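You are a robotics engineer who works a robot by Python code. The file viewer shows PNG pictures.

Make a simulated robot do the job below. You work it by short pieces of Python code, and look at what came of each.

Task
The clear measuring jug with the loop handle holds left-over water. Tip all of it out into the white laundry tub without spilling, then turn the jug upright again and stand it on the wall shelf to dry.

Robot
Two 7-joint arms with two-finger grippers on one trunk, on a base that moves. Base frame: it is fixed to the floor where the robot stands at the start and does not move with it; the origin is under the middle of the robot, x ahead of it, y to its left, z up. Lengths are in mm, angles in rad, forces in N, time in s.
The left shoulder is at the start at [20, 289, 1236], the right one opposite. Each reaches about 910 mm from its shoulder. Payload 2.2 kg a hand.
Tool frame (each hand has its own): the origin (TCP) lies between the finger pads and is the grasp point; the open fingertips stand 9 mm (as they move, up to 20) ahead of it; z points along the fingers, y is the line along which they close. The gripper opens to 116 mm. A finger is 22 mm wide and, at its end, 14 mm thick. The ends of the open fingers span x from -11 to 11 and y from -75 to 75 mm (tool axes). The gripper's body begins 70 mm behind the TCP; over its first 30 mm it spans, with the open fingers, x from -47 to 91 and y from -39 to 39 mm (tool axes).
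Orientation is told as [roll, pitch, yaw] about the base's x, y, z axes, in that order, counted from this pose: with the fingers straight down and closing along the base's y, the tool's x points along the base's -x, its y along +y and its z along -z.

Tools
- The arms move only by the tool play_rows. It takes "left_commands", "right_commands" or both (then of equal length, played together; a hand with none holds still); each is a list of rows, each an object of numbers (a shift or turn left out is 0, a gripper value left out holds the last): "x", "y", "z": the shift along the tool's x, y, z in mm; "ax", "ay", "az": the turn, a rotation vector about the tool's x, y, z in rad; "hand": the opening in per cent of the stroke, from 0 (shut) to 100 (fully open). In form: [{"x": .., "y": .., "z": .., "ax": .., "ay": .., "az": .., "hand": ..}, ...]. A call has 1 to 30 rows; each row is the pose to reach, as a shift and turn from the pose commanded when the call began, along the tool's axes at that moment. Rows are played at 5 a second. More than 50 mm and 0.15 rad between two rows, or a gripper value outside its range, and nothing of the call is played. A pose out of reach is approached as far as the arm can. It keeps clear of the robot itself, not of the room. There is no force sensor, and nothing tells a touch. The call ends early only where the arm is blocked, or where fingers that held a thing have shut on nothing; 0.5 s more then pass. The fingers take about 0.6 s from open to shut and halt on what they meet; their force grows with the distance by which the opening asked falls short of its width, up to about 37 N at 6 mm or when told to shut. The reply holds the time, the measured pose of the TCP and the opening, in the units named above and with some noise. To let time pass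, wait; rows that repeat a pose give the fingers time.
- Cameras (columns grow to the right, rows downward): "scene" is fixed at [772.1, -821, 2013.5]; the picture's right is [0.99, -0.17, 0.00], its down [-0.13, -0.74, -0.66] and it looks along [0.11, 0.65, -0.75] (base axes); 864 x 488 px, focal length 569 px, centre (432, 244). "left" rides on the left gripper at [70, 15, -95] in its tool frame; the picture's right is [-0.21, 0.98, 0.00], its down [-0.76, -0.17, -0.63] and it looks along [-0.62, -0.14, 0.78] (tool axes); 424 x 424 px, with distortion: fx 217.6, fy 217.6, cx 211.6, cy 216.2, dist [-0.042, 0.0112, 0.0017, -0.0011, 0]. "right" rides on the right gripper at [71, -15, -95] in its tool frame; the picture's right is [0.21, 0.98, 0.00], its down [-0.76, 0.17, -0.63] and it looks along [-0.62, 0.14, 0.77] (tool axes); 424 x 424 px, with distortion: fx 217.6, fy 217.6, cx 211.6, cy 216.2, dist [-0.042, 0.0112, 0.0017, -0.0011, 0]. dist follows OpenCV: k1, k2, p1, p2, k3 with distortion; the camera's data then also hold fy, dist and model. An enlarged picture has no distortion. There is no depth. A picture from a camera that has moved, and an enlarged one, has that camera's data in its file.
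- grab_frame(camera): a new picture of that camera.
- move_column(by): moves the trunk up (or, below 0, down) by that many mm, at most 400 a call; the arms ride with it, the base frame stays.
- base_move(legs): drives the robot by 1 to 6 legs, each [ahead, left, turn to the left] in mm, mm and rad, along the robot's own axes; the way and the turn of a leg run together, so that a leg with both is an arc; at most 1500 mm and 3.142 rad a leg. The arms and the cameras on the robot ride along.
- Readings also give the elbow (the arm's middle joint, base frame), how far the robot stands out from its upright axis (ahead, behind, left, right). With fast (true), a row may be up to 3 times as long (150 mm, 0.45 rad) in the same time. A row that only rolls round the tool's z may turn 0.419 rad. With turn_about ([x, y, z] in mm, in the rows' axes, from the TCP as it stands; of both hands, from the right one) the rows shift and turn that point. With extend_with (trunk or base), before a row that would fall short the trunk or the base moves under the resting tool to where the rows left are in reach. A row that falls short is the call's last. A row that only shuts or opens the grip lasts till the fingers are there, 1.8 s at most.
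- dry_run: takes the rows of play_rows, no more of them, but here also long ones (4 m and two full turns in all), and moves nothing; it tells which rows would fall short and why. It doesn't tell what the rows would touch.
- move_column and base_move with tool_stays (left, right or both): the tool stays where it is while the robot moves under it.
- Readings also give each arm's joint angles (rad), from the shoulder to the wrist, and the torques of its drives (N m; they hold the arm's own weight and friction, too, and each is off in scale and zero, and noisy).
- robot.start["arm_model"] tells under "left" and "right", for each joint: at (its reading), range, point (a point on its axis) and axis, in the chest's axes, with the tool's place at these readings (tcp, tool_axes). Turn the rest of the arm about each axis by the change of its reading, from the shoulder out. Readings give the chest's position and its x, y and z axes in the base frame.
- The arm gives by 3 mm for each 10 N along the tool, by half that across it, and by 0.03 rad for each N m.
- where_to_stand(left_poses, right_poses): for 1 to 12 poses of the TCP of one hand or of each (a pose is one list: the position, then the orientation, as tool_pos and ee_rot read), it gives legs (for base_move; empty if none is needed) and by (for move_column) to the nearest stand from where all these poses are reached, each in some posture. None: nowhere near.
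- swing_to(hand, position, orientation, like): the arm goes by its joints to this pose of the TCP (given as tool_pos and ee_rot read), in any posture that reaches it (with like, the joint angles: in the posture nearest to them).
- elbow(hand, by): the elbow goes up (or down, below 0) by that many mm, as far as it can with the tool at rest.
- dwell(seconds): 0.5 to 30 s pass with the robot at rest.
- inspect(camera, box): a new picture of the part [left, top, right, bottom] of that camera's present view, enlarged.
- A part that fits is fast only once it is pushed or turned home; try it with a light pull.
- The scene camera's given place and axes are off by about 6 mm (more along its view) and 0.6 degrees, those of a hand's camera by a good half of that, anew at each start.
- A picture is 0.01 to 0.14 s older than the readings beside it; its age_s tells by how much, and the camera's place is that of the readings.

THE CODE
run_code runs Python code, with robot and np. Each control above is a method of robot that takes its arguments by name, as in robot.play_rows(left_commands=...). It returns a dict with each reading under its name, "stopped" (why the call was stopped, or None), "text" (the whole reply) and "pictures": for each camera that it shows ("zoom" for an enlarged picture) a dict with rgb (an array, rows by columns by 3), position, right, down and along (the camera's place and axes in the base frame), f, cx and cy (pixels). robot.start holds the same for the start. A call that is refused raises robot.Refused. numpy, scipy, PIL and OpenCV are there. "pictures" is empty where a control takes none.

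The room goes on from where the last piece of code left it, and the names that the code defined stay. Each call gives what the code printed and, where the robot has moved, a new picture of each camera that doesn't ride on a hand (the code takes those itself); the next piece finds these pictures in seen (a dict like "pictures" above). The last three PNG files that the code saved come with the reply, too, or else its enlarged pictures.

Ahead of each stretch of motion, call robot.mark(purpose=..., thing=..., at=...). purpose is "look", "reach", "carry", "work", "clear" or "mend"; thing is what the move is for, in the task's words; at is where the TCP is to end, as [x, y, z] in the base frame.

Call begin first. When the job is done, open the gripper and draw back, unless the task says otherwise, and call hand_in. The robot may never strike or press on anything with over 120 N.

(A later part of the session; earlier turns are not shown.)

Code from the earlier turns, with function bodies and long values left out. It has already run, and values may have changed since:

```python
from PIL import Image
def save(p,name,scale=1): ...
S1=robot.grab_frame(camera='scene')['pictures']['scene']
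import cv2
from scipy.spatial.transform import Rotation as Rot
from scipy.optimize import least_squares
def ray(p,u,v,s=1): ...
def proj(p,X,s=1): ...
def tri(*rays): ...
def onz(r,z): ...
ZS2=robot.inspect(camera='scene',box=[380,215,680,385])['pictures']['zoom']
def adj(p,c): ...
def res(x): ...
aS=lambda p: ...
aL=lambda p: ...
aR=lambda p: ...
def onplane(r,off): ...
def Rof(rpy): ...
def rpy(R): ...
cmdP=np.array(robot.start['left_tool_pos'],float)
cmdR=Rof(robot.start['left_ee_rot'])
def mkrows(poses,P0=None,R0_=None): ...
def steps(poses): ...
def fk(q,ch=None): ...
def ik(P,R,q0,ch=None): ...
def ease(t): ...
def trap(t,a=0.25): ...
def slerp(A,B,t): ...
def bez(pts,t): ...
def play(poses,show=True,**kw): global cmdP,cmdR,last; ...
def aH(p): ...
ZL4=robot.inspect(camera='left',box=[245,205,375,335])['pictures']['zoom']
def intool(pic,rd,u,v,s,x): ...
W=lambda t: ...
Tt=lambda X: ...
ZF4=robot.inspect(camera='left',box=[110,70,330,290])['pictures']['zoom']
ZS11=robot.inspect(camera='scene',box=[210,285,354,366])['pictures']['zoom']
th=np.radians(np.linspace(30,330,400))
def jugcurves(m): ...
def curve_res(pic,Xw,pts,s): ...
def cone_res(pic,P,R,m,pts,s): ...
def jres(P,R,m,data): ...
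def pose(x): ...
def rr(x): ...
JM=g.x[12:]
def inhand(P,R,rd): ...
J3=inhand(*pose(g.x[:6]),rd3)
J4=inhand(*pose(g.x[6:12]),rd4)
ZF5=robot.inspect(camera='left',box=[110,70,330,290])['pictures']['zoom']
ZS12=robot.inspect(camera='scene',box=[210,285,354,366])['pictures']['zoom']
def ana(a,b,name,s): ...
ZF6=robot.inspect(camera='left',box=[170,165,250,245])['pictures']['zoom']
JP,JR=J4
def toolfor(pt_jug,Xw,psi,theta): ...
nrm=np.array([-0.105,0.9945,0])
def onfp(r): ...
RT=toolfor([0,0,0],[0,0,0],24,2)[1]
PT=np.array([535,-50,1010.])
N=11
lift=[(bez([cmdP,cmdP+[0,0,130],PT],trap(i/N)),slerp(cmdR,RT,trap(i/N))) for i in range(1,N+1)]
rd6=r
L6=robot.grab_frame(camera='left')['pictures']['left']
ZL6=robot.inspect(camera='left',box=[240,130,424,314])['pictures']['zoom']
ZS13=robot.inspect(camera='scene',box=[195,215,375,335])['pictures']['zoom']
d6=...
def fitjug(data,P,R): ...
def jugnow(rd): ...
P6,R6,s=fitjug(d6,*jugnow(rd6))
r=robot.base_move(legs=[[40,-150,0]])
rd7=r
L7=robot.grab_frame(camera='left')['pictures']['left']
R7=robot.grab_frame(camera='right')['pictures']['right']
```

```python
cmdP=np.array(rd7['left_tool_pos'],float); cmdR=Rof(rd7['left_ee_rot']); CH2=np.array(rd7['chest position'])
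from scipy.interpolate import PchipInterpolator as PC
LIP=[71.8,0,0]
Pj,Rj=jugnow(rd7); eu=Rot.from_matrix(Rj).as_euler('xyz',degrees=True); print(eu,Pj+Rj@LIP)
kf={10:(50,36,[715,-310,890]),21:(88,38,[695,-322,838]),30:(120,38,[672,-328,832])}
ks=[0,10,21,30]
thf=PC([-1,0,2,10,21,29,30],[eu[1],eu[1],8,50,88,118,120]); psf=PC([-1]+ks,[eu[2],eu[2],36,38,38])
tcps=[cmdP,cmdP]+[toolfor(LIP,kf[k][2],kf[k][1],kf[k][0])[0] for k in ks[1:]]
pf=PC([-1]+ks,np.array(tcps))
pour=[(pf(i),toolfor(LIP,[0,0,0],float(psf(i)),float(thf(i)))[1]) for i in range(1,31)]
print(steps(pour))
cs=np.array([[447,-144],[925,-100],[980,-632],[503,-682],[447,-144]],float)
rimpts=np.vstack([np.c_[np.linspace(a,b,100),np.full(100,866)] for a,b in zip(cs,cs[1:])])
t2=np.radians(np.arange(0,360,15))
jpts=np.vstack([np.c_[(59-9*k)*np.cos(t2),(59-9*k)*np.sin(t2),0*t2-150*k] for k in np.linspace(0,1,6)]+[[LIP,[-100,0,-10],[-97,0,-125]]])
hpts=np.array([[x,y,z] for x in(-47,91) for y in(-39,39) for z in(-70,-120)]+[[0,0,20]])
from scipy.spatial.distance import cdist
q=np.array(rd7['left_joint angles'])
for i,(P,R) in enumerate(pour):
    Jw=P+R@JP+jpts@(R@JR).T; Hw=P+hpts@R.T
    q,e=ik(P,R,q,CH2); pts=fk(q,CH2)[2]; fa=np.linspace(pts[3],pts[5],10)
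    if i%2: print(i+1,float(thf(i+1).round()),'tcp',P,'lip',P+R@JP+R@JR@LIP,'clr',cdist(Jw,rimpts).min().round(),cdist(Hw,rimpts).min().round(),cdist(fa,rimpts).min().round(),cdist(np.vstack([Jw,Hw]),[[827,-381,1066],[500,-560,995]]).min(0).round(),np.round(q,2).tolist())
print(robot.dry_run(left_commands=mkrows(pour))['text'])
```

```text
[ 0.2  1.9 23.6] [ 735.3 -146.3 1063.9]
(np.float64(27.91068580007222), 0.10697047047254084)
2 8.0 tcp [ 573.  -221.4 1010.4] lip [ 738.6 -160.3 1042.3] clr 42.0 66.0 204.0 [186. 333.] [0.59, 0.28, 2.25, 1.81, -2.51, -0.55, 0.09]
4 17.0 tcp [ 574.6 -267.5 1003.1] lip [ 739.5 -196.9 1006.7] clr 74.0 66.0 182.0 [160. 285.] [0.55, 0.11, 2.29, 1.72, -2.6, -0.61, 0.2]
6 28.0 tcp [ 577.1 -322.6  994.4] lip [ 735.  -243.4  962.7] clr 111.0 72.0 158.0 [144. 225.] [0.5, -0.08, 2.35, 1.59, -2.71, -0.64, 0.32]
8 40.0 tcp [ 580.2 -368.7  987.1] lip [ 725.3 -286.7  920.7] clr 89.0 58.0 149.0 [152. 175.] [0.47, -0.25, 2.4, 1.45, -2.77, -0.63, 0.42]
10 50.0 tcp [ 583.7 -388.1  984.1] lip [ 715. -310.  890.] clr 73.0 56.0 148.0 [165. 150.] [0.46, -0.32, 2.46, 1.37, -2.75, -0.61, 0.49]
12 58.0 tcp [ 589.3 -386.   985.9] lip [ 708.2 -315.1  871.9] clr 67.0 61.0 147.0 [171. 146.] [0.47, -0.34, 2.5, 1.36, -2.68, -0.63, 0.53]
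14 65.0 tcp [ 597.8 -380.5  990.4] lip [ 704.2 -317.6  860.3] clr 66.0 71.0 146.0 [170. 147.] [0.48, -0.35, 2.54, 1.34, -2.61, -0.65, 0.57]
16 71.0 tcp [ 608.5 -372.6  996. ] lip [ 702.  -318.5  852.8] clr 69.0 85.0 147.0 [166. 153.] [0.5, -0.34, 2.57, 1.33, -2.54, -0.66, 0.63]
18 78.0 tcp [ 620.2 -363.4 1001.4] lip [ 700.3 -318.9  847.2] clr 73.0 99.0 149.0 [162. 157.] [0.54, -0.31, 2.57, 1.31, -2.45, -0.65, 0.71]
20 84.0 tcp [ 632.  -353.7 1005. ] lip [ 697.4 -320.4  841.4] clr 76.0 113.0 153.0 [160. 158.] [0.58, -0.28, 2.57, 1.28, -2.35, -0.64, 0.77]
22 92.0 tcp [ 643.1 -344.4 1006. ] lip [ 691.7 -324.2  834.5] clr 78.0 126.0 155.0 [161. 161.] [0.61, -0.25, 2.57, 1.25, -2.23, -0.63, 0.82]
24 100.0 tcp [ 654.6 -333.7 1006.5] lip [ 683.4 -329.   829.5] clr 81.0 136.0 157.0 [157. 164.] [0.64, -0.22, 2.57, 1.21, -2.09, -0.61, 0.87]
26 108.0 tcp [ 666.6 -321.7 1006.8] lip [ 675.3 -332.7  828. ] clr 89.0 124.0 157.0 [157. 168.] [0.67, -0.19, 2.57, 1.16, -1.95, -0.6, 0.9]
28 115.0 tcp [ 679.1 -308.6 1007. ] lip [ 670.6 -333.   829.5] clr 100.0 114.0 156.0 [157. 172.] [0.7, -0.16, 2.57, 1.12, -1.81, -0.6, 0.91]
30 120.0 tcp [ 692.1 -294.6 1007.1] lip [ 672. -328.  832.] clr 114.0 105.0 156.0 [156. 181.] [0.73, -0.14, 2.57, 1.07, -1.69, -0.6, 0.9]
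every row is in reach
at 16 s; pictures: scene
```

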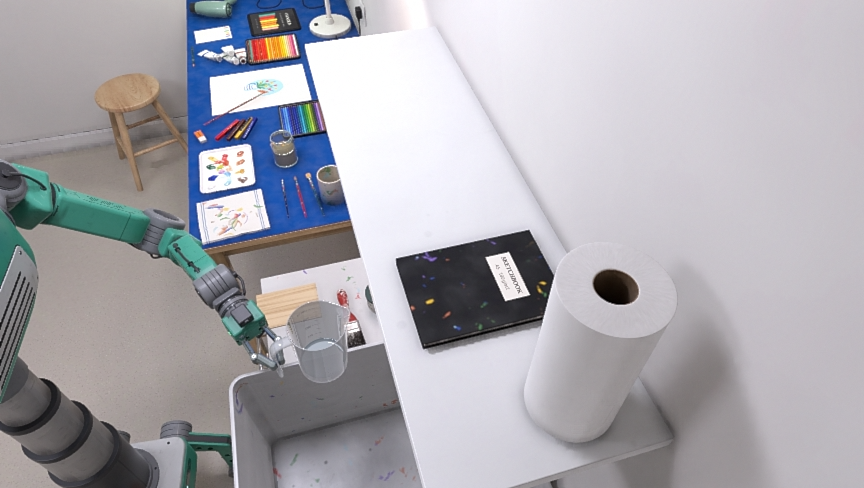

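```python
robot.mark(purpose='work',thing='clear measuring jug, tipped out into the white laundry tub',at=pour[-1][0].tolist())
r=play(pour)
if r['stopped'] is None: r=robot.dwell(seconds=1.5)
rd8=r
L8=robot.grab_frame(camera='left')['pictures']['left']; save(L8,'a.png',2)
R8=robot.grab_frame(camera='right')['pictures']['right']; save(R8,'b.png',2)
ZS14=robot.inspect(camera='scene',box=[230,350,460,488])['pictures']['zoom']; save(ZS14,'c.png',1.5)
```

```text
time: 23.1
left_tool_pos: [693.2, -293.6, 1007.2]
left_ee_rot: [-1.506, 0.453, 0.472]
left_width: 2.7
left_joint angles: [0.857, 0.017, 2.225, 1.098, -1.33, -0.384, 0.874]
left_joint torques: [18.5, -4.68, 5.51, 11.38, 0.59, 1.01, 0.11]
left_elbow: [345.2, 123.0, 1014.5]
right_tool_pos: [498.3, -629.9, 998.3]
right_ee_rot: [0.001, 0.001, 0.0]
right_width: 114.4
right_joint angles: [2.468, 0.415, -0.197, 1.84, -0.349, -0.574, -0.122]
right_joint torques: [14.32, -9.09, 2.35, -3.61, 0.08, 0.12, 0.02]
right_elbow: [291.0, -591.3, 1477.5]
left joints allow a turn about the tool's z of: [3.84, -3.84]
trunk travel left (down, up): [-379.0, 111.0]
robot x, y, heading: [40.4, -149.0, -0.003]
stands out: [677.0, 299.0, 357.0, 555.0]
chest position: [44.8, -153.8, 1235.6]
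chest axes: [[1.0, -0.0003, -0.0047], [0.0003, 1.0, 0.0026], [0.0047, -0.0026, 1.0]]
stopped None err [1.1 1.  0.1] [-0.1 -0.3  0. ]
at 25 s; pictures: scene, a.png, b.png, c.png
```

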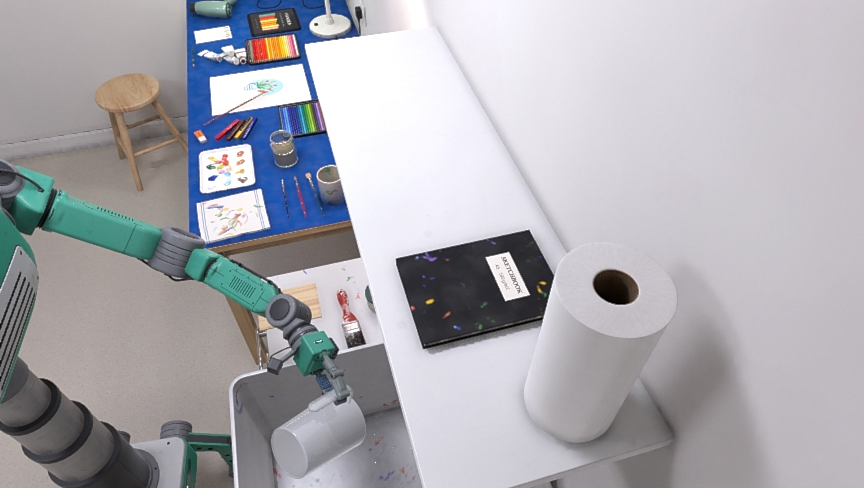

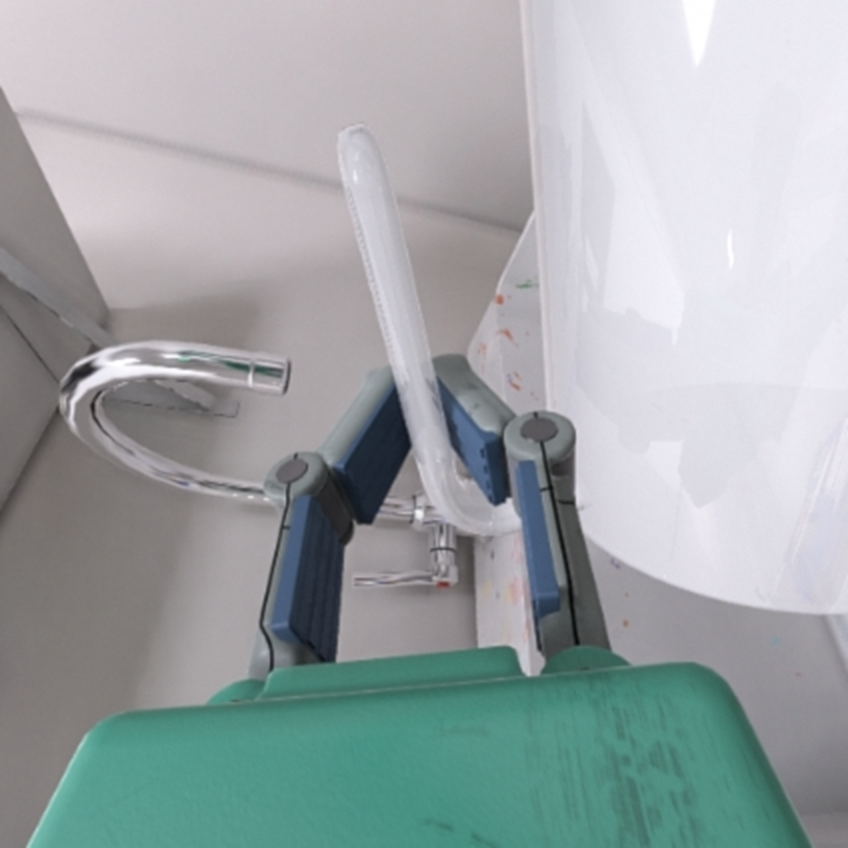

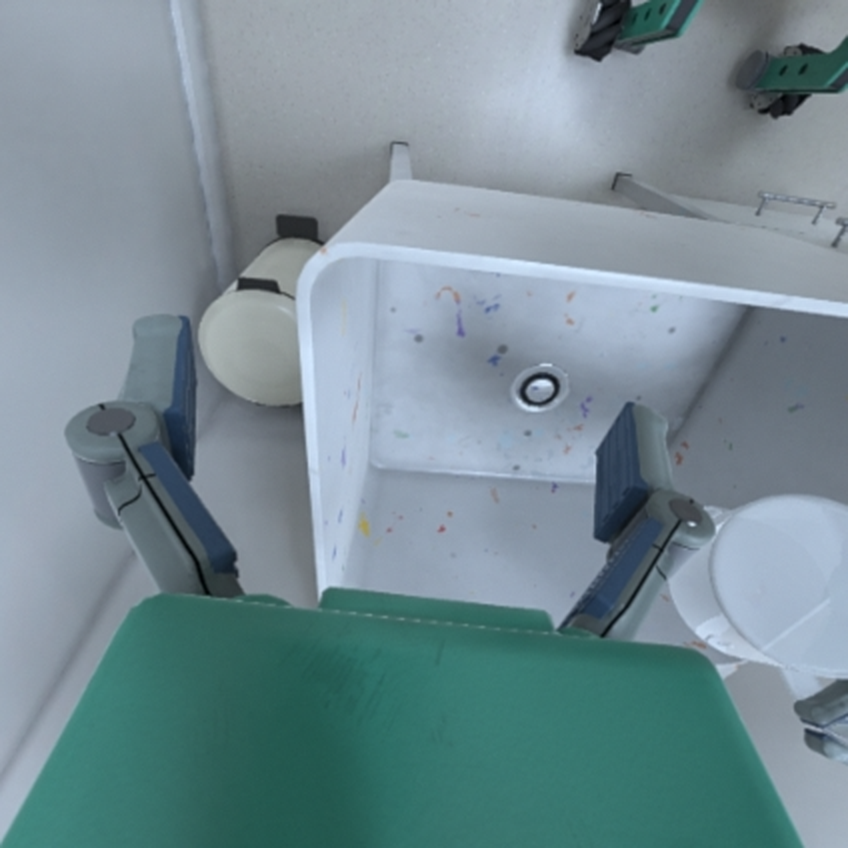

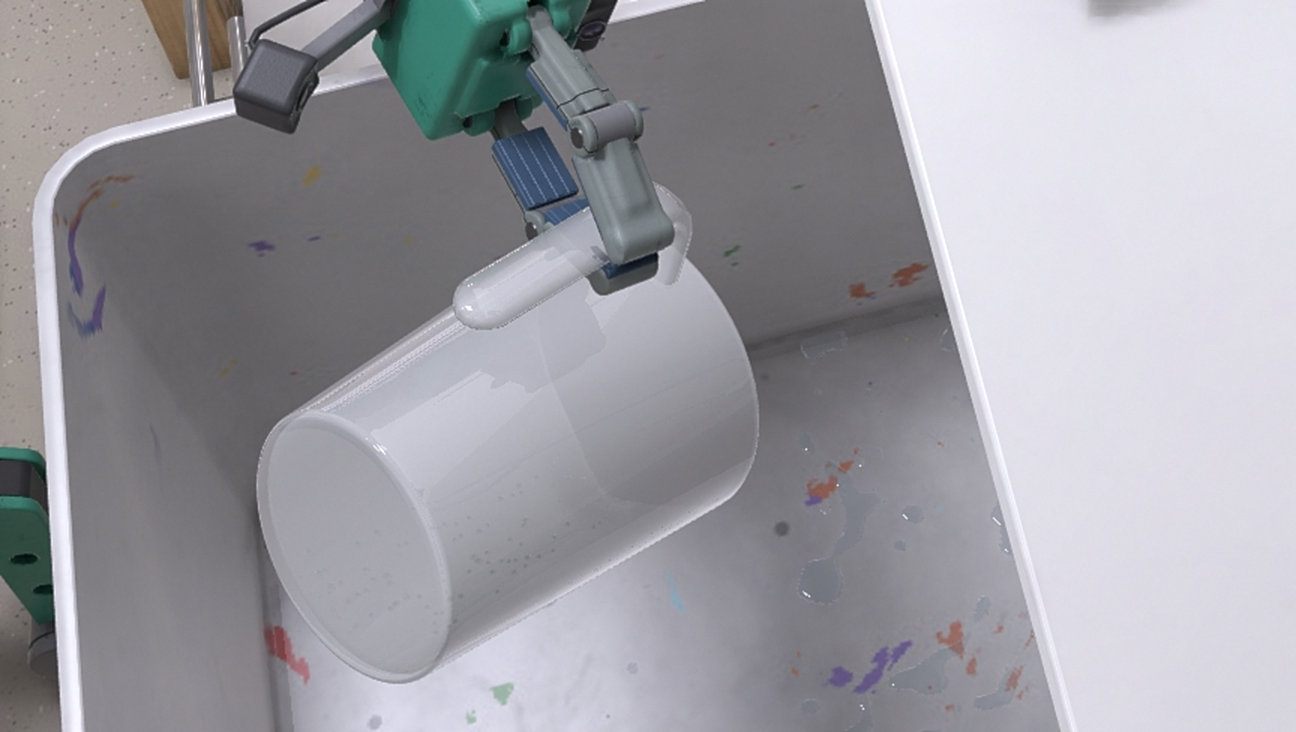

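```python
print(rd8['left_width'])
# shelf front top edge
eS=[(aS(S1),u,v,2) for u,v in((612,90),(850,974))]+[(aS(ZS14),u,v,1.5) for u,v in((882,3),(1076,728))]+[(aS(ZS13),1052,3,1.5)]
eH=[(aH(ZL6),u,v,2) for u,v in((262,652),(510,845))]+[(aH(ZL4),u,v,2) for u,v in((90,619),(178,735))]
def er(x):
    A=np.array([x[0],0,x[2]]); D=np.array([x[1],1,0.]); out=[]
    for p,u,v,s in eS+eH:
        o,d=ray(p,u,v,s); n=np.cross(D,d); out.append((A-o)@n/np.linalg.norm(n))
    return out
g=least_squares(er,[748,-0.104,1350]); print(g.x[0],g.x[1],g.x[2],g.fun)
cmdP=np.array(rd8['left_tool_pos'],float)
ks=[-1,0,9,17,24,29,30]
pf=PC(ks,np.array([cmdP,cmdP,[625,-305,1040],[570,-270,1190],[560,-170,1410],[575,-112,1497],[577,-109,1500]]))
up=[]
for i in range(1,31):
    t_=120*(1-trap(min(1,i/19),0.16)); ps=38+(53-38)*ease(max(0,(i-14)/16))
    up.append((pf(i),toolfor(LIP,[0,0,0],ps,t_)[1]))
print(steps(up))
shelfpts=np.array([[748-0.104*y+dx,y,z] for y in np.arange(-600,380,10) for dx in (0,20,40,80) for z in(1330,1352)])
tap=np.array([[827,-381,1066],[830,-381,1120],[850,-378,1180],[896,-374,1210]])
q=np.array(rd8['left_joint angles'])
for i,(P,R) in enumerate(up):
    Jw=P+R@JP+jpts@(R@JR).T; Hw=P+hpts@R.T; A=np.vstack([Jw,Hw])
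    q,e=ik(P,R,q,CH2)
    if i%2: print(i+1,'tcp',P,'lip',P+R@JP+R@JR@LIP,'rim',cdist(A,rimpts).min().round(),'shelf',cdist(A,shelfpts).min().round(),'tap',cdist(A,tap).min().round(),np.round(q,2).tolist())
print(robot.dry_run(left_commands=mkrows(up))['text'])
```

```text
2.7
746.4170089653793 -0.10510550232229036 1364.0505072189083 [ 0.7 -0.6  0.7  0.  -1.   0.2  0.6 -1.4  0.4]
(np.float64(39.30566235799958), 0.13145571491195748)
2 tcp [ 687.  -294.9 1009.5] lip [ 678.9 -318.9  831.9] rim 109.0 shelf 302.0 tap 159.0 [0.88, 0.03, 2.18, 1.11, -1.39, -0.36, 0.9]
4 tcp [ 671.8 -298.2 1015. ] lip [ 697.4 -296.   837.5] rim 103.0 shelf 286.0 tap 160.0 [0.93, 0.09, 2.06, 1.23, -1.7, -0.28, 1.09]
6 tcp [ 652.3 -302.  1023.4] lip [ 713.5 -271.9  857.5] rim 104.0 shelf 275.0 tap 152.0 [0.87, 0.08, 2.11, 1.35, -2.17, -0.39, 1.25]
8 tcp [ 633.  -304.6 1034. ] lip [ 726.4 -249.4  891.2] rim 110.0 shelf 271.0 tap 142.0 [0.84, 0.08, 2.14, 1.47, -2.47, -0.5, 1.26]
10 tcp [ 617.4 -304.2 1048.6] lip [ 737.1 -228.5  938.5] rim 124.0 shelf 273.0 tap 133.0 [0.84, 0.09, 2.12, 1.57, -2.67, -0.59, 1.22]
12 tcp [ 600.8 -298.7 1078. ] lip [ 739.2 -208.3 1008.3] rim 139.0 shelf 258.0 tap 133.0 [0.88, 0.12, 2.08, 1.69, -2.82, -0.72, 1.16]
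14 tcp [ 585.1 -289.  1119.2] lip [ 733.3 -191.  1094.6] rim 147.0 shelf 209.0 tap 152.0 [0.82, 0.06, 2.2, 1.8, -2.86, -0.89, 0.84]
16 tcp [ 573.4 -276.7 1166.1] lip [ 720.7 -176.8 1188.3] rim 193.0 shelf 144.0 tap 177.0 [1.03, 0.15, 2.07, 1.89, -2.86, -0.98, 0.85]
18 tcp [ 567.7 -261.  1216.8] lip [ 707.1 -161.  1269.2] rim 256.0 shelf 84.0 tap 199.0 [1.43, 0.27, 1.77, 1.96, -2.86, -1.03, 1.16]
20 tcp [ 563.8 -233.4 1283.5] lip [ 698.  -128.4 1339.5] rim 324.0 shelf 63.0 tap 236.0 [1.54, 0.31, 1.83, 2.01, -2.75, -1.11, 1.13]
22 tcp [ 561.  -200.  1353.5] lip [ 690.1  -88.7 1409.5] rim 394.0 shelf 67.0 tap 279.0 [1.66, 0.36, 1.92, 2.01, -2.58, -1.18, 1.08]
24 tcp [ 560. -170. 1410.] lip [ 683.5  -52.6 1466. ] rim 450.0 shelf 71.0 tap 326.0 [1.76, 0.39, 1.99, 1.98, -2.44, -1.23, 1.03]
26 tcp [ 564.2 -142.4 1454.4] lip [ 682.7  -20.  1510.4] rim 494.0 shelf 69.0 tap 367.0 [1.83, 0.42, 2.03, 1.93, -2.35, -1.26, 0.98]
28 tcp [ 572.  -118.7 1488.6] lip [ 686.8    7.2 1544.7] rim 529.0 shelf 73.0 tap 401.0 [1.88, 0.45, 2.07, 1.87, -2.28, -1.27, 0.91]
30 tcp [ 577. -109. 1500.] lip [ 690.4   18.2 1556. ] rim 541.0 shelf 77.0 tap 413.0 [1.89, 0.46, 2.07, 1.84, -2.26, -1.26, 0.89]
every row is in reach
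at 25 s; pictures: scene
```

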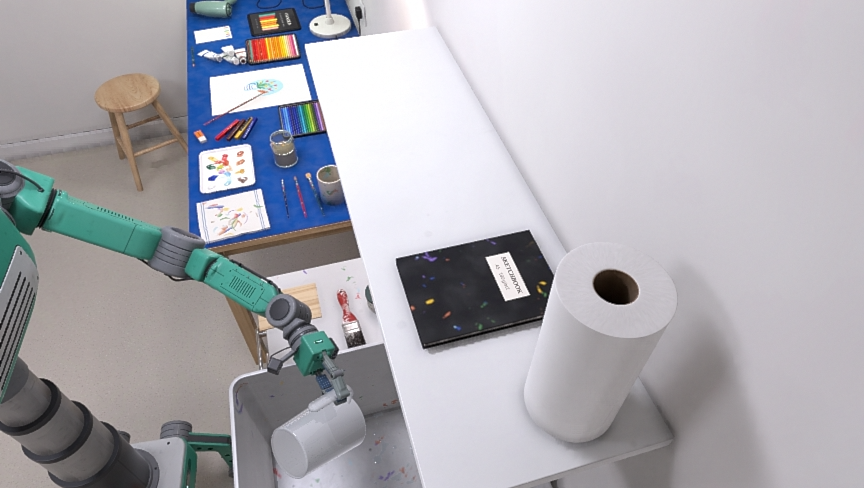

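```python
robot.mark(purpose='carry',thing='clear measuring jug, upright to the wall shelf',at=[795,-20,1460])
r=play(up); rd9=r
L9=robot.grab_frame(camera='left')['pictures']['left']; save(L9,'a.png',2)
ZL9=robot.inspect(camera='left',box=[50,0,280,230])['pictures']['zoom']; save(ZL9,'b.png',2.5)
c=proj(aS(S1),jugnow(rd9)[0]-[20,20,50])[0]; print(c)
ZS15=robot.inspect(camera='scene',box=[int(c[0]-140),int(c[1]-85),int(c[0]+140),int(c[1]+85)])['pictures']['zoom']; save(ZS15,'c.png',1.5)
```

```text
time: 33.4
left_tool_pos: [575.8, -107.2, 1500.3]
left_ee_rot: [0.508, -1.39, -0.993]
left_width: 2.7
left_joint angles: [2.548, 0.531, 1.274, 1.866, 1.101, 0.75, -1.857]
left_joint torques: [11.77, 0.8, 7.08, -10.31, -1.28, -0.44, -0.16]
left_elbow: [251.7, 295.9, 1504.2]
right_tool_pos: [498.3, -629.8, 998.4]
right_ee_rot: [0.001, 0.001, 0.0]
right_width: 114.4
right_joint angles: [2.466, 0.419, -0.197, 1.834, -0.351, -0.576, -0.124]
right_joint torques: [14.67, -8.8, 2.07, -3.87, 0.09, 0.0, -0.06]
right_elbow: [288.0, -590.6, 1475.1]
left joints allow a turn about the tool's z of: [1.571, -5.585]
trunk travel left (down, up): [-379.0, 111.0]
robot x, y, heading: [40.4, -149.0, -0.003]
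stands out: [561.0, 298.0, 517.0, 554.0]
chest position: [44.5, -151.5, 1234.1]
chest axes: [[1.0, -0.0003, -0.0039], [0.0003, 1.0, 0.0012], [0.0039, -0.0012, 1.0]]
stopped None err [-1.2  1.8  0.3] [ 0.1 -0.1  0.1]
[242.8 102.6]
at 33 s; pictures: scene, a.png, b.png, c.png
```

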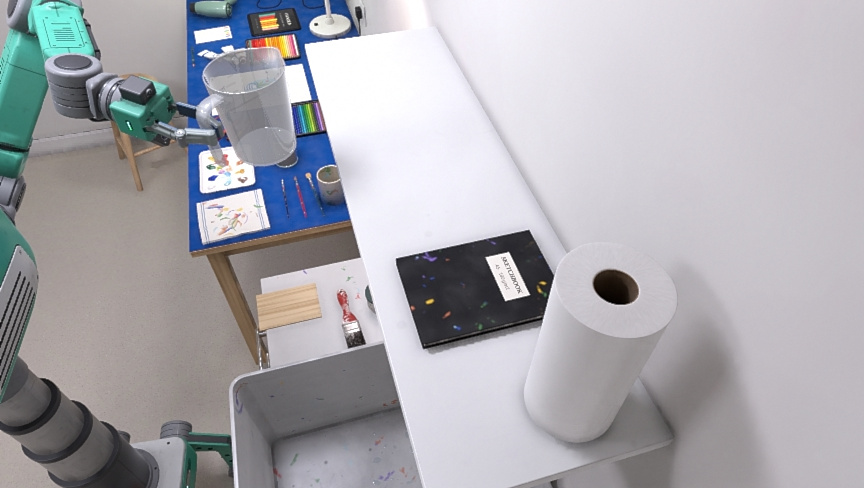

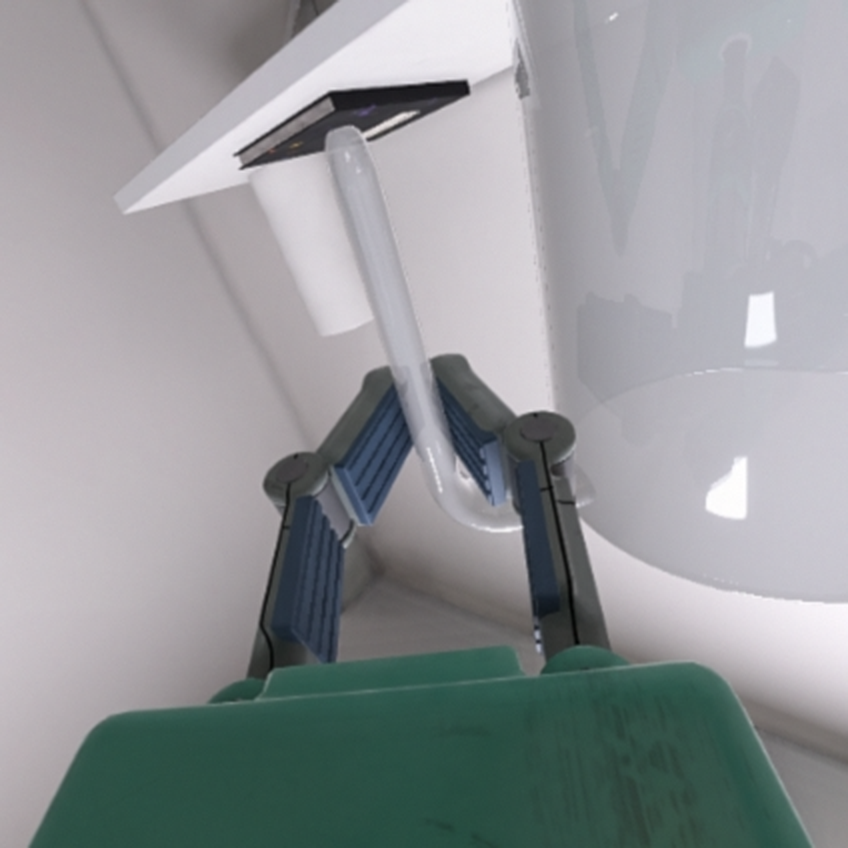

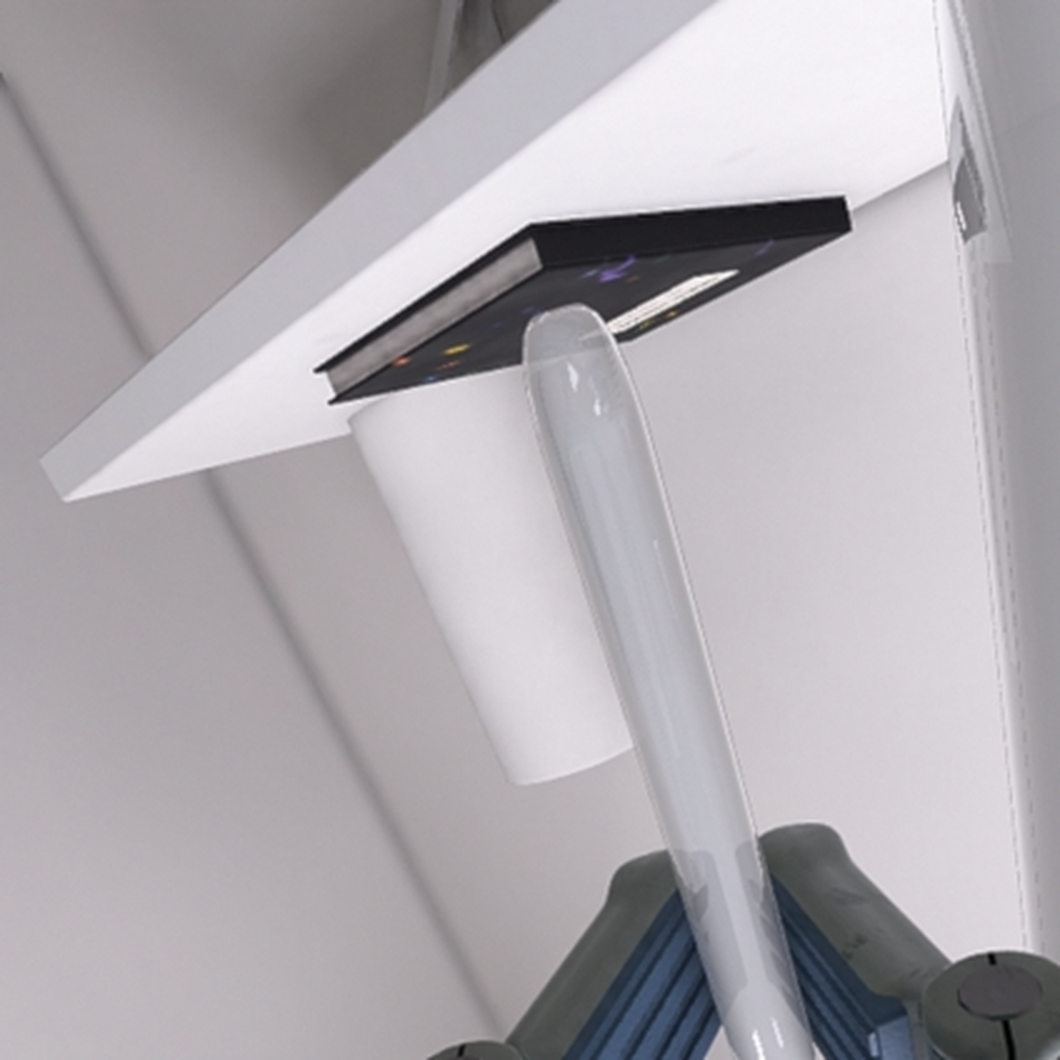

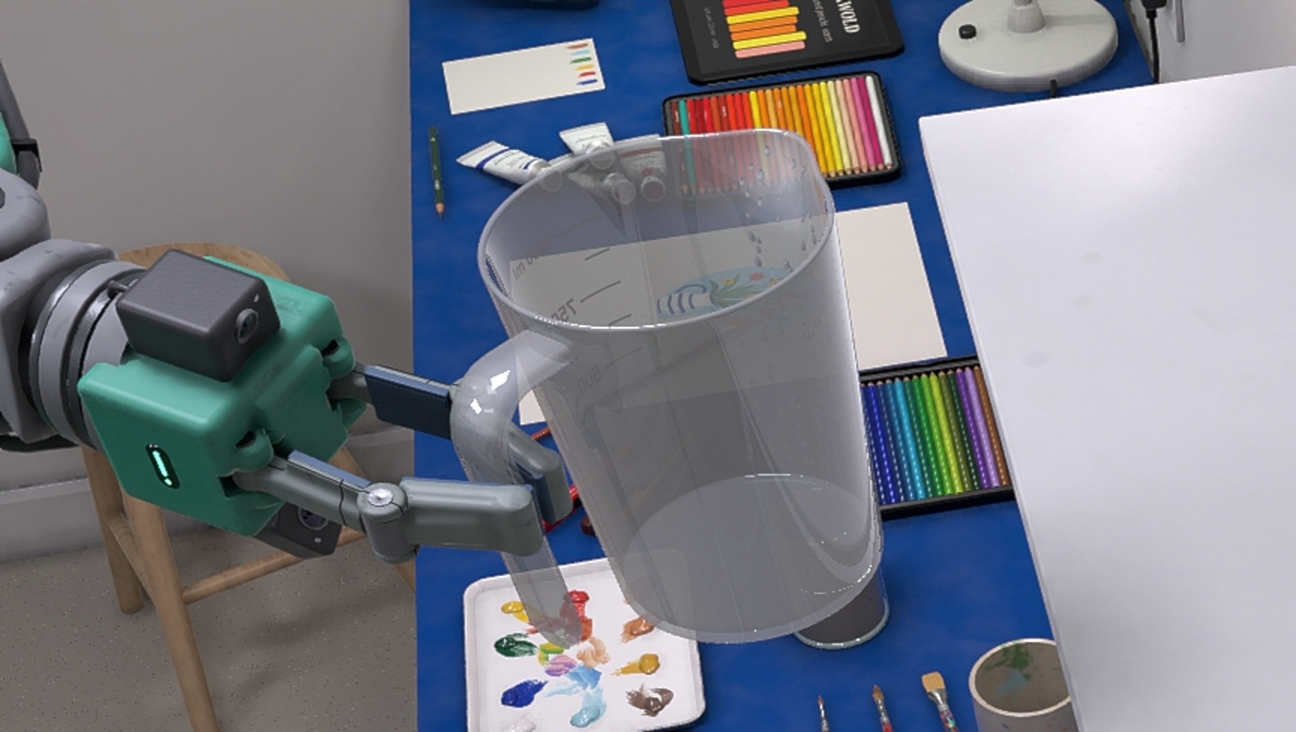

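```python
print('book top corners',tri(ray(aH(ZL9),545,268,2.5),ray(aS(ZS2),70,187,1.5)),tri(ray(aH(ZL9),852,230,2.5),ray(aS(ZS2),645,63,1.5)),tri(ray(aH(ZL9),328,404,2.5),ray(aS(ZS2),187,556,1.5)))
print('book bottom corner',tri(ray(aH(ZL9),314,370,2.5),ray(aS(ZS2),189,579,1.5)))
for (u,v),(u2,v2,a,b) in (((531,223),(545,268,70,187)),((845,196),(852,230,645,63))):
    X=tri(ray(aH(ZL9),u2,v2,2.5),ray(aS(ZS2),a,b,1.5))[0]
    print(' bottom',tri(ray(aH(ZL9),u,v,2.5),(X,np.array([0,0,1.]))),tri(ray(ZL9,u,v,2.5),(X,np.array([0,0,1.]))))
eH=[(aH(ZL9),u,v,2.5) for u,v in((67,499),(400,240),(710,5))]
g=least_squares(er,[748,-0.104,1350]); print('edge',g.x[0],g.x[1],g.x[2],g.fun)
eH=[(ZL9,u,v,2.5) for u,v in((67,499),(400,240),(710,5))]
g=least_squares(er,[748,-0.104,1350]); print('edge raw',g.x[0],g.x[1],g.x[2],g.fun)
d9=[(aS(ZS15),1.5,'rim',[(481,255),(495,213),(540,175),(600,150),(495,295),(545,320),(620,330),(700,316),(770,287),(815,250)]),(aS(ZS15),1.5,'hend',[(560,632)]),(aS(ZS15),1.5,'spout',[(797,135)]),
    (aH(L9),2,'rimo',[(585,523),(630,555),(700,584),(770,598),(845,603)]),(aH(L9),2,'hend',[(345,142)]),(aH(L9),2,'side',[(506,5),(528,200),(550,400)]),
    (aS(ZS15),1.5,'side',[(610,570),(565,470),(878,510),(850,310)])]
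P9,R9,s=fitjug(d9,*jugnow(rd9)); print('jug',P9,Rot.from_matrix(R9).as_euler('xyz',degrees=True),s,jugnow(rd9)[0])
for h in (143,146,149,152,155):
    B=P9+np.c_[49.3*np.cos(th),49.3*np.sin(th),0*th-h]@R9.T
    print(h,np.round(curve_res(aS(ZS15),B,[(650,620),(700,639),(745,642),(800,628),(850,598)],1.5),1),B[:,2].min().round(1),B[:,2].mean().round(1))
print('vs grasp',inhand(P9,R9,rd9)[0],J3[0],np.degrees(Rot.from_matrix(inhand(P9,R9,rd9)[1]@J3[1].T).as_rotvec()))
J9=inhand(P9,R9,rd9); print('tcp in jug',-J9[1].T@J9[0])
```

```text
book top corners (array([ 821.7, -288.4, 1375.3]), [0.8, 0.8]) (array([1030.3, -265.9, 1375.7]), [1.2, 1.2]) (array([ 837.3, -437.2, 1376. ]), [1.1, 1.1])
book bottom corner (array([ 837.9, -437.3, 1362.9]), [1.2, 1.2])
 bottom (array([ 822. , -288. , 1363.2]), [0.5, 0.5]) (array([ 821.4, -288.7, 1363.2]), [0.4, 0.4])
 bottom (array([1030.5, -265.5, 1363.3]), [0.4, 0.4]) (array([1030.1, -266.4, 1363.1]), [0.5, 0.5])
edge 746.7281764133335 -0.10469218360412715 1361.4353681626733 [ 0.5 -0.4  0.8  0.2 -1.   1.5 -0.7 -0.8]
edge raw 746.7339236202595 -0.10475360514314372 1361.1478644539734 [ 0.6 -0.5  0.8  0.2 -1.   1.8 -0.8 -1. ]
jug [ 638.1  -35.3 1549. ] [ 0.1 -0.2 51.3] 2.1366648601933194 [ 645.7  -37.3 1556.6]
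143 [0.8 1.8 2.6 2.  1.4] 1405.9 1406.0
146 [-0.8 -0.4  0.3 -0.3 -0.6] 1402.9 1403.0
149 [-2.2 -2.5 -2.  -2.6 -2.6] 1399.9 1400.0
152 [-3.5 -4.6 -4.3 -4.9 -4.6] 1396.9 1397.0
155 [-4.6 -6.7 -6.6 -7.2 -6.5] 1393.9 1394.0
vs grasp [-43.2  96.7  14.3] [-54.5  98.    2.2] [11.6  0.1 -1.3]
tcp in jug [-95.2   3.6 -48.5]
at 33 s; pictures: none, as the robot has not moved
```

```python
cmdP=np.array(rd9['left_tool_pos'],float)
PS=np.array([800,-30,1459.3])
pf=PC([-1,0,2,9,12,15,17,18],np.array([cmdP,cmdP,cmdP+(PS-cmdP)*[.1,.1,0],[785,-35,1494],[800,-30,1478],[800,-30,1464],[800,-30,1460],PS]))
place=[(pf(i),cmdR) for i in range(1,19)]
print(steps(place)); t=robot.dry_run(left_commands=mkrows(place))['text']; print(t)
if 'every row is in reach' in t:
    robot.mark(purpose='carry',thing='clear measuring jug, onto the wall shelf',at=PS.tolist())
    r=play(place); rd10=r
    L10=robot.grab_frame(camera='left')['pictures']['left']; save(L10,'a.png',2)
    c=proj(aS(S1),jugnow(rd10)[0]-[20,20,70])[0]
    box10=[int(c[0]-120),int(c[1]-70),int(c[0]+120),int(c[1]+70)]
    ZS16=robot.inspect(camera='scene',box=box10)['pictures']['zoom']; save(ZS16,'c.png',1.5)
```

```text
(np.float64(36.27097983375434), 0.0)
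every row is in reach
time: 37.2
left_tool_pos: [798.0, -28.9, 1458.7]
left_ee_rot: [0.507, -1.389, -0.995]
left_width: 2.7
left_joint angles: [2.222, 0.421, 1.178, 1.203, 1.487, 0.358, -2.566]
left_joint torques: [16.77, -0.42, 7.32, -6.8, -0.26, -1.0, -0.09]
left_elbow: [339.0, 260.4, 1436.9]
right_tool_pos: [498.0, -629.9, 998.5]
right_ee_rot: [0.001, 0.001, 0.0]
right_width: 114.4
right_joint angles: [2.466, 0.419, -0.197, 1.838, -0.351, -0.572, -0.124]
right_joint torques: [14.01, -8.96, 2.22, -3.72, 0.11, 0.08, 0.03]
right_elbow: [289.8, -593.5, 1476.1]
left joints allow a turn about the tool's z of: [0.349, -5.934]
trunk travel left (down, up): [-379.0, 111.0]
robot x, y, heading: [40.5, -149.0, -0.003]
stands out: [784.0, 298.0, 492.0, 555.0]
chest position: [44.4, -152.1, 1235.2]
chest axes: [[1.0, -0.0004, -0.0044], [0.0004, 1.0, 0.0012], [0.0044, -0.0012, 1.0]]
stopped None err [-2.   1.1 -0.6] [ 0.2 -0.1 -0.1]
at 37 s; pictures: scene, a.png, c.png
```

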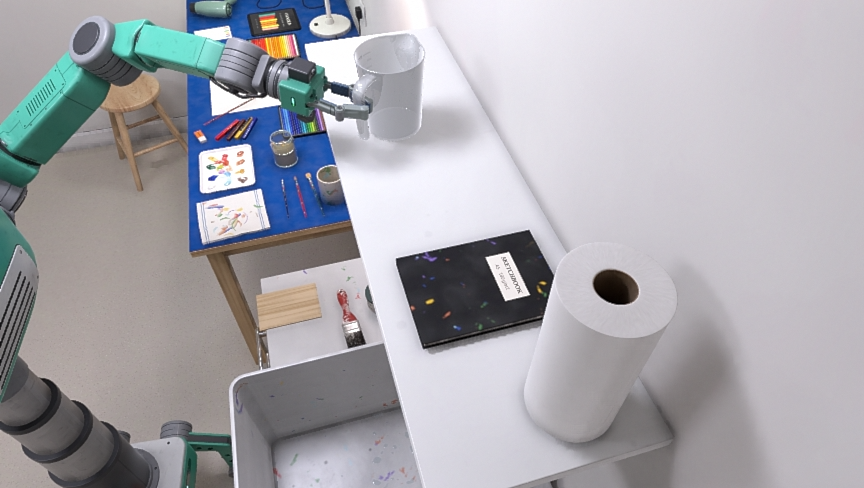

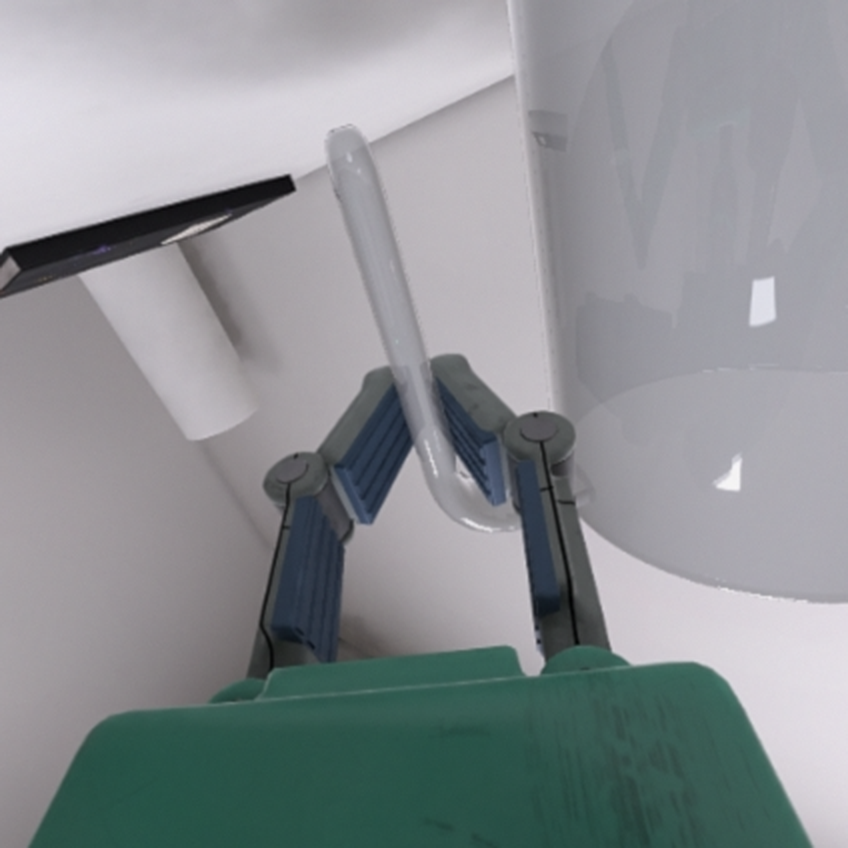

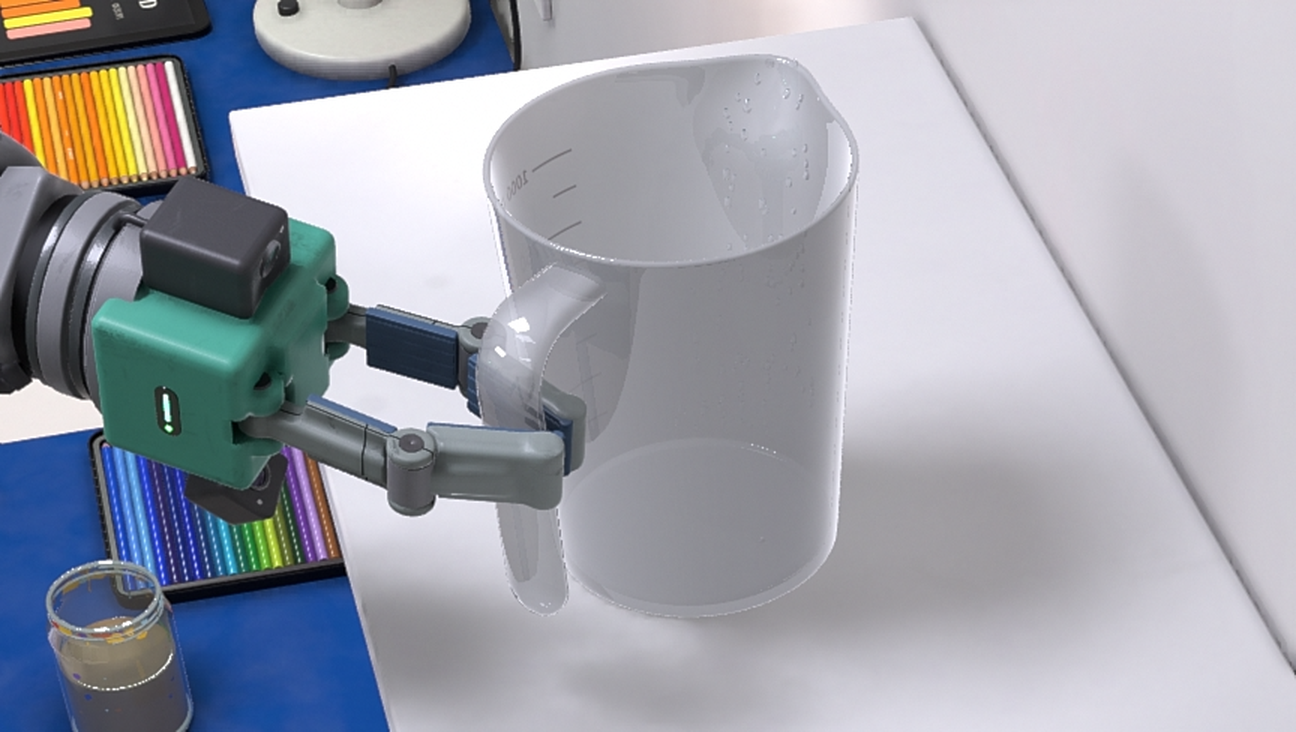

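```python
for (u,v),X in (((290,175),[1030.3,-265.9,0]),((7,249),[821.7,-288.4,0])):
    print(tri(ray(aH(L10),u,v,2),(np.array(X,float),np.array([0,0,1.]))),tri(ray(L10,u,v,2),(np.array(X,float),np.array([0,0,1.]))))
print('two hand views',tri(ray(aH(L10),290,175,2),ray(aH(ZL9),845,196,2.5)),tri(ray(aH(L10),7,249,2),ray(aH(ZL9),531,223,2.5)))
ZL10=robot.inspect(camera='left',box=[50,0,280,230])['pictures']['zoom']
a=np.asarray(ZL9['rgb'])[0:260,190:424]; b=np.asarray(ZL10['rgb'])[0:260,190:424]
Image.fromarray(np.vstack([a[60:180],b[60:180]])).resize((234*5,240*5),Image.LANCZOS).save('a.png')
```

```text
(array([1029.9, -266.3, 1363.8]), [0.6, 0.6]) (array([1029.2, -267. , 1364.2]), [1.6, 1.6])
(array([ 821.3, -288.5, 1363.9]), [0.4, 0.4]) (array([ 820.2, -288.9, 1364.6]), [1.5, 1.5])
two hand views (array([1025.7, -263.1, 1364.2]), [0.1, 0.1]) (array([ 819.9, -285.8, 1364. ]), [0.2, 0.2])
at 37 s; pictures: a.png
```

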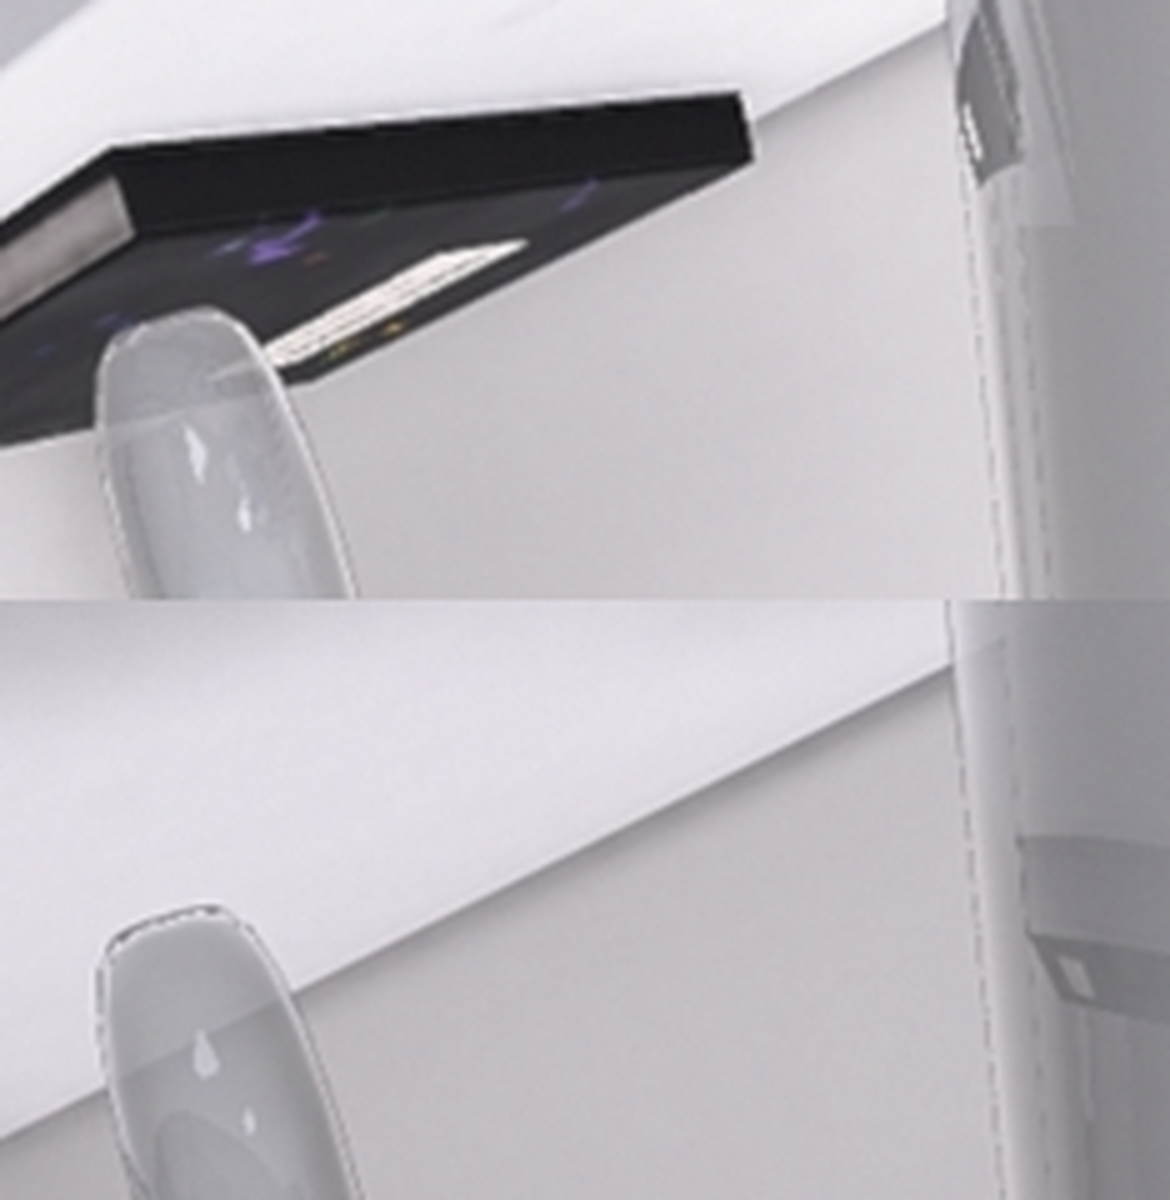

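```python
PS2=cmdP+[0,0,-2]
robot.mark(purpose='clear',thing='clear measuring jug',at=PS2.tolist())
r=play([(PS2,cmdR,0),(PS2,cmdR,25)]); rd11=r
L11=robot.grab_frame(camera='left')['pictures']['left']; save(L11,'a.png',2)
ZS17=robot.inspect(camera='scene',box=box10)['pictures']['zoom']; save(ZS17,'c.png',1.5)
```

```text
time: 38.4
left_tool_pos: [799.3, -29.0, 1456.8]
left_ee_rot: [0.469, -1.394, -0.959]
left_width: 27.4
left_joint angles: [2.218, 0.424, 1.175, 1.208, 1.478, 0.351, -2.548]
left_joint torques: [18.69, -0.92, 7.74, -7.29, -0.37, -1.35, -0.04]
left_elbow: [343.3, 262.4, 1432.7]
right_tool_pos: [498.1, -629.7, 998.5]
right_ee_rot: [0.001, 0.001, 0.0]
right_width: 114.4
right_joint angles: [2.466, 0.419, -0.197, 1.838, -0.351, -0.572, -0.124]
right_joint torques: [14.38, -8.35, 1.99, -3.79, 0.11, 0.09, -0.01]
right_elbow: [290.7, -593.9, 1477.2]
left joints allow a turn about the tool's z of: [0.349, -5.934]
trunk travel left (down, up): [-379.0, 111.0]
robot x, y, heading: [40.4, -148.9, -0.003]
stands out: [792.0, 298.0, 493.0, 554.0]
chest position: [44.5, -152.0, 1235.1]
chest axes: [[1.0, -0.0003, -0.0045], [0.0003, 1.0, 0.0012], [0.0045, -0.0012, 1.0]]
stopped None err [-0.7  1.  -0.5] [-0.3  0.1 -0.2]
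at 38 s; pictures: scene, a.png, c.png
```

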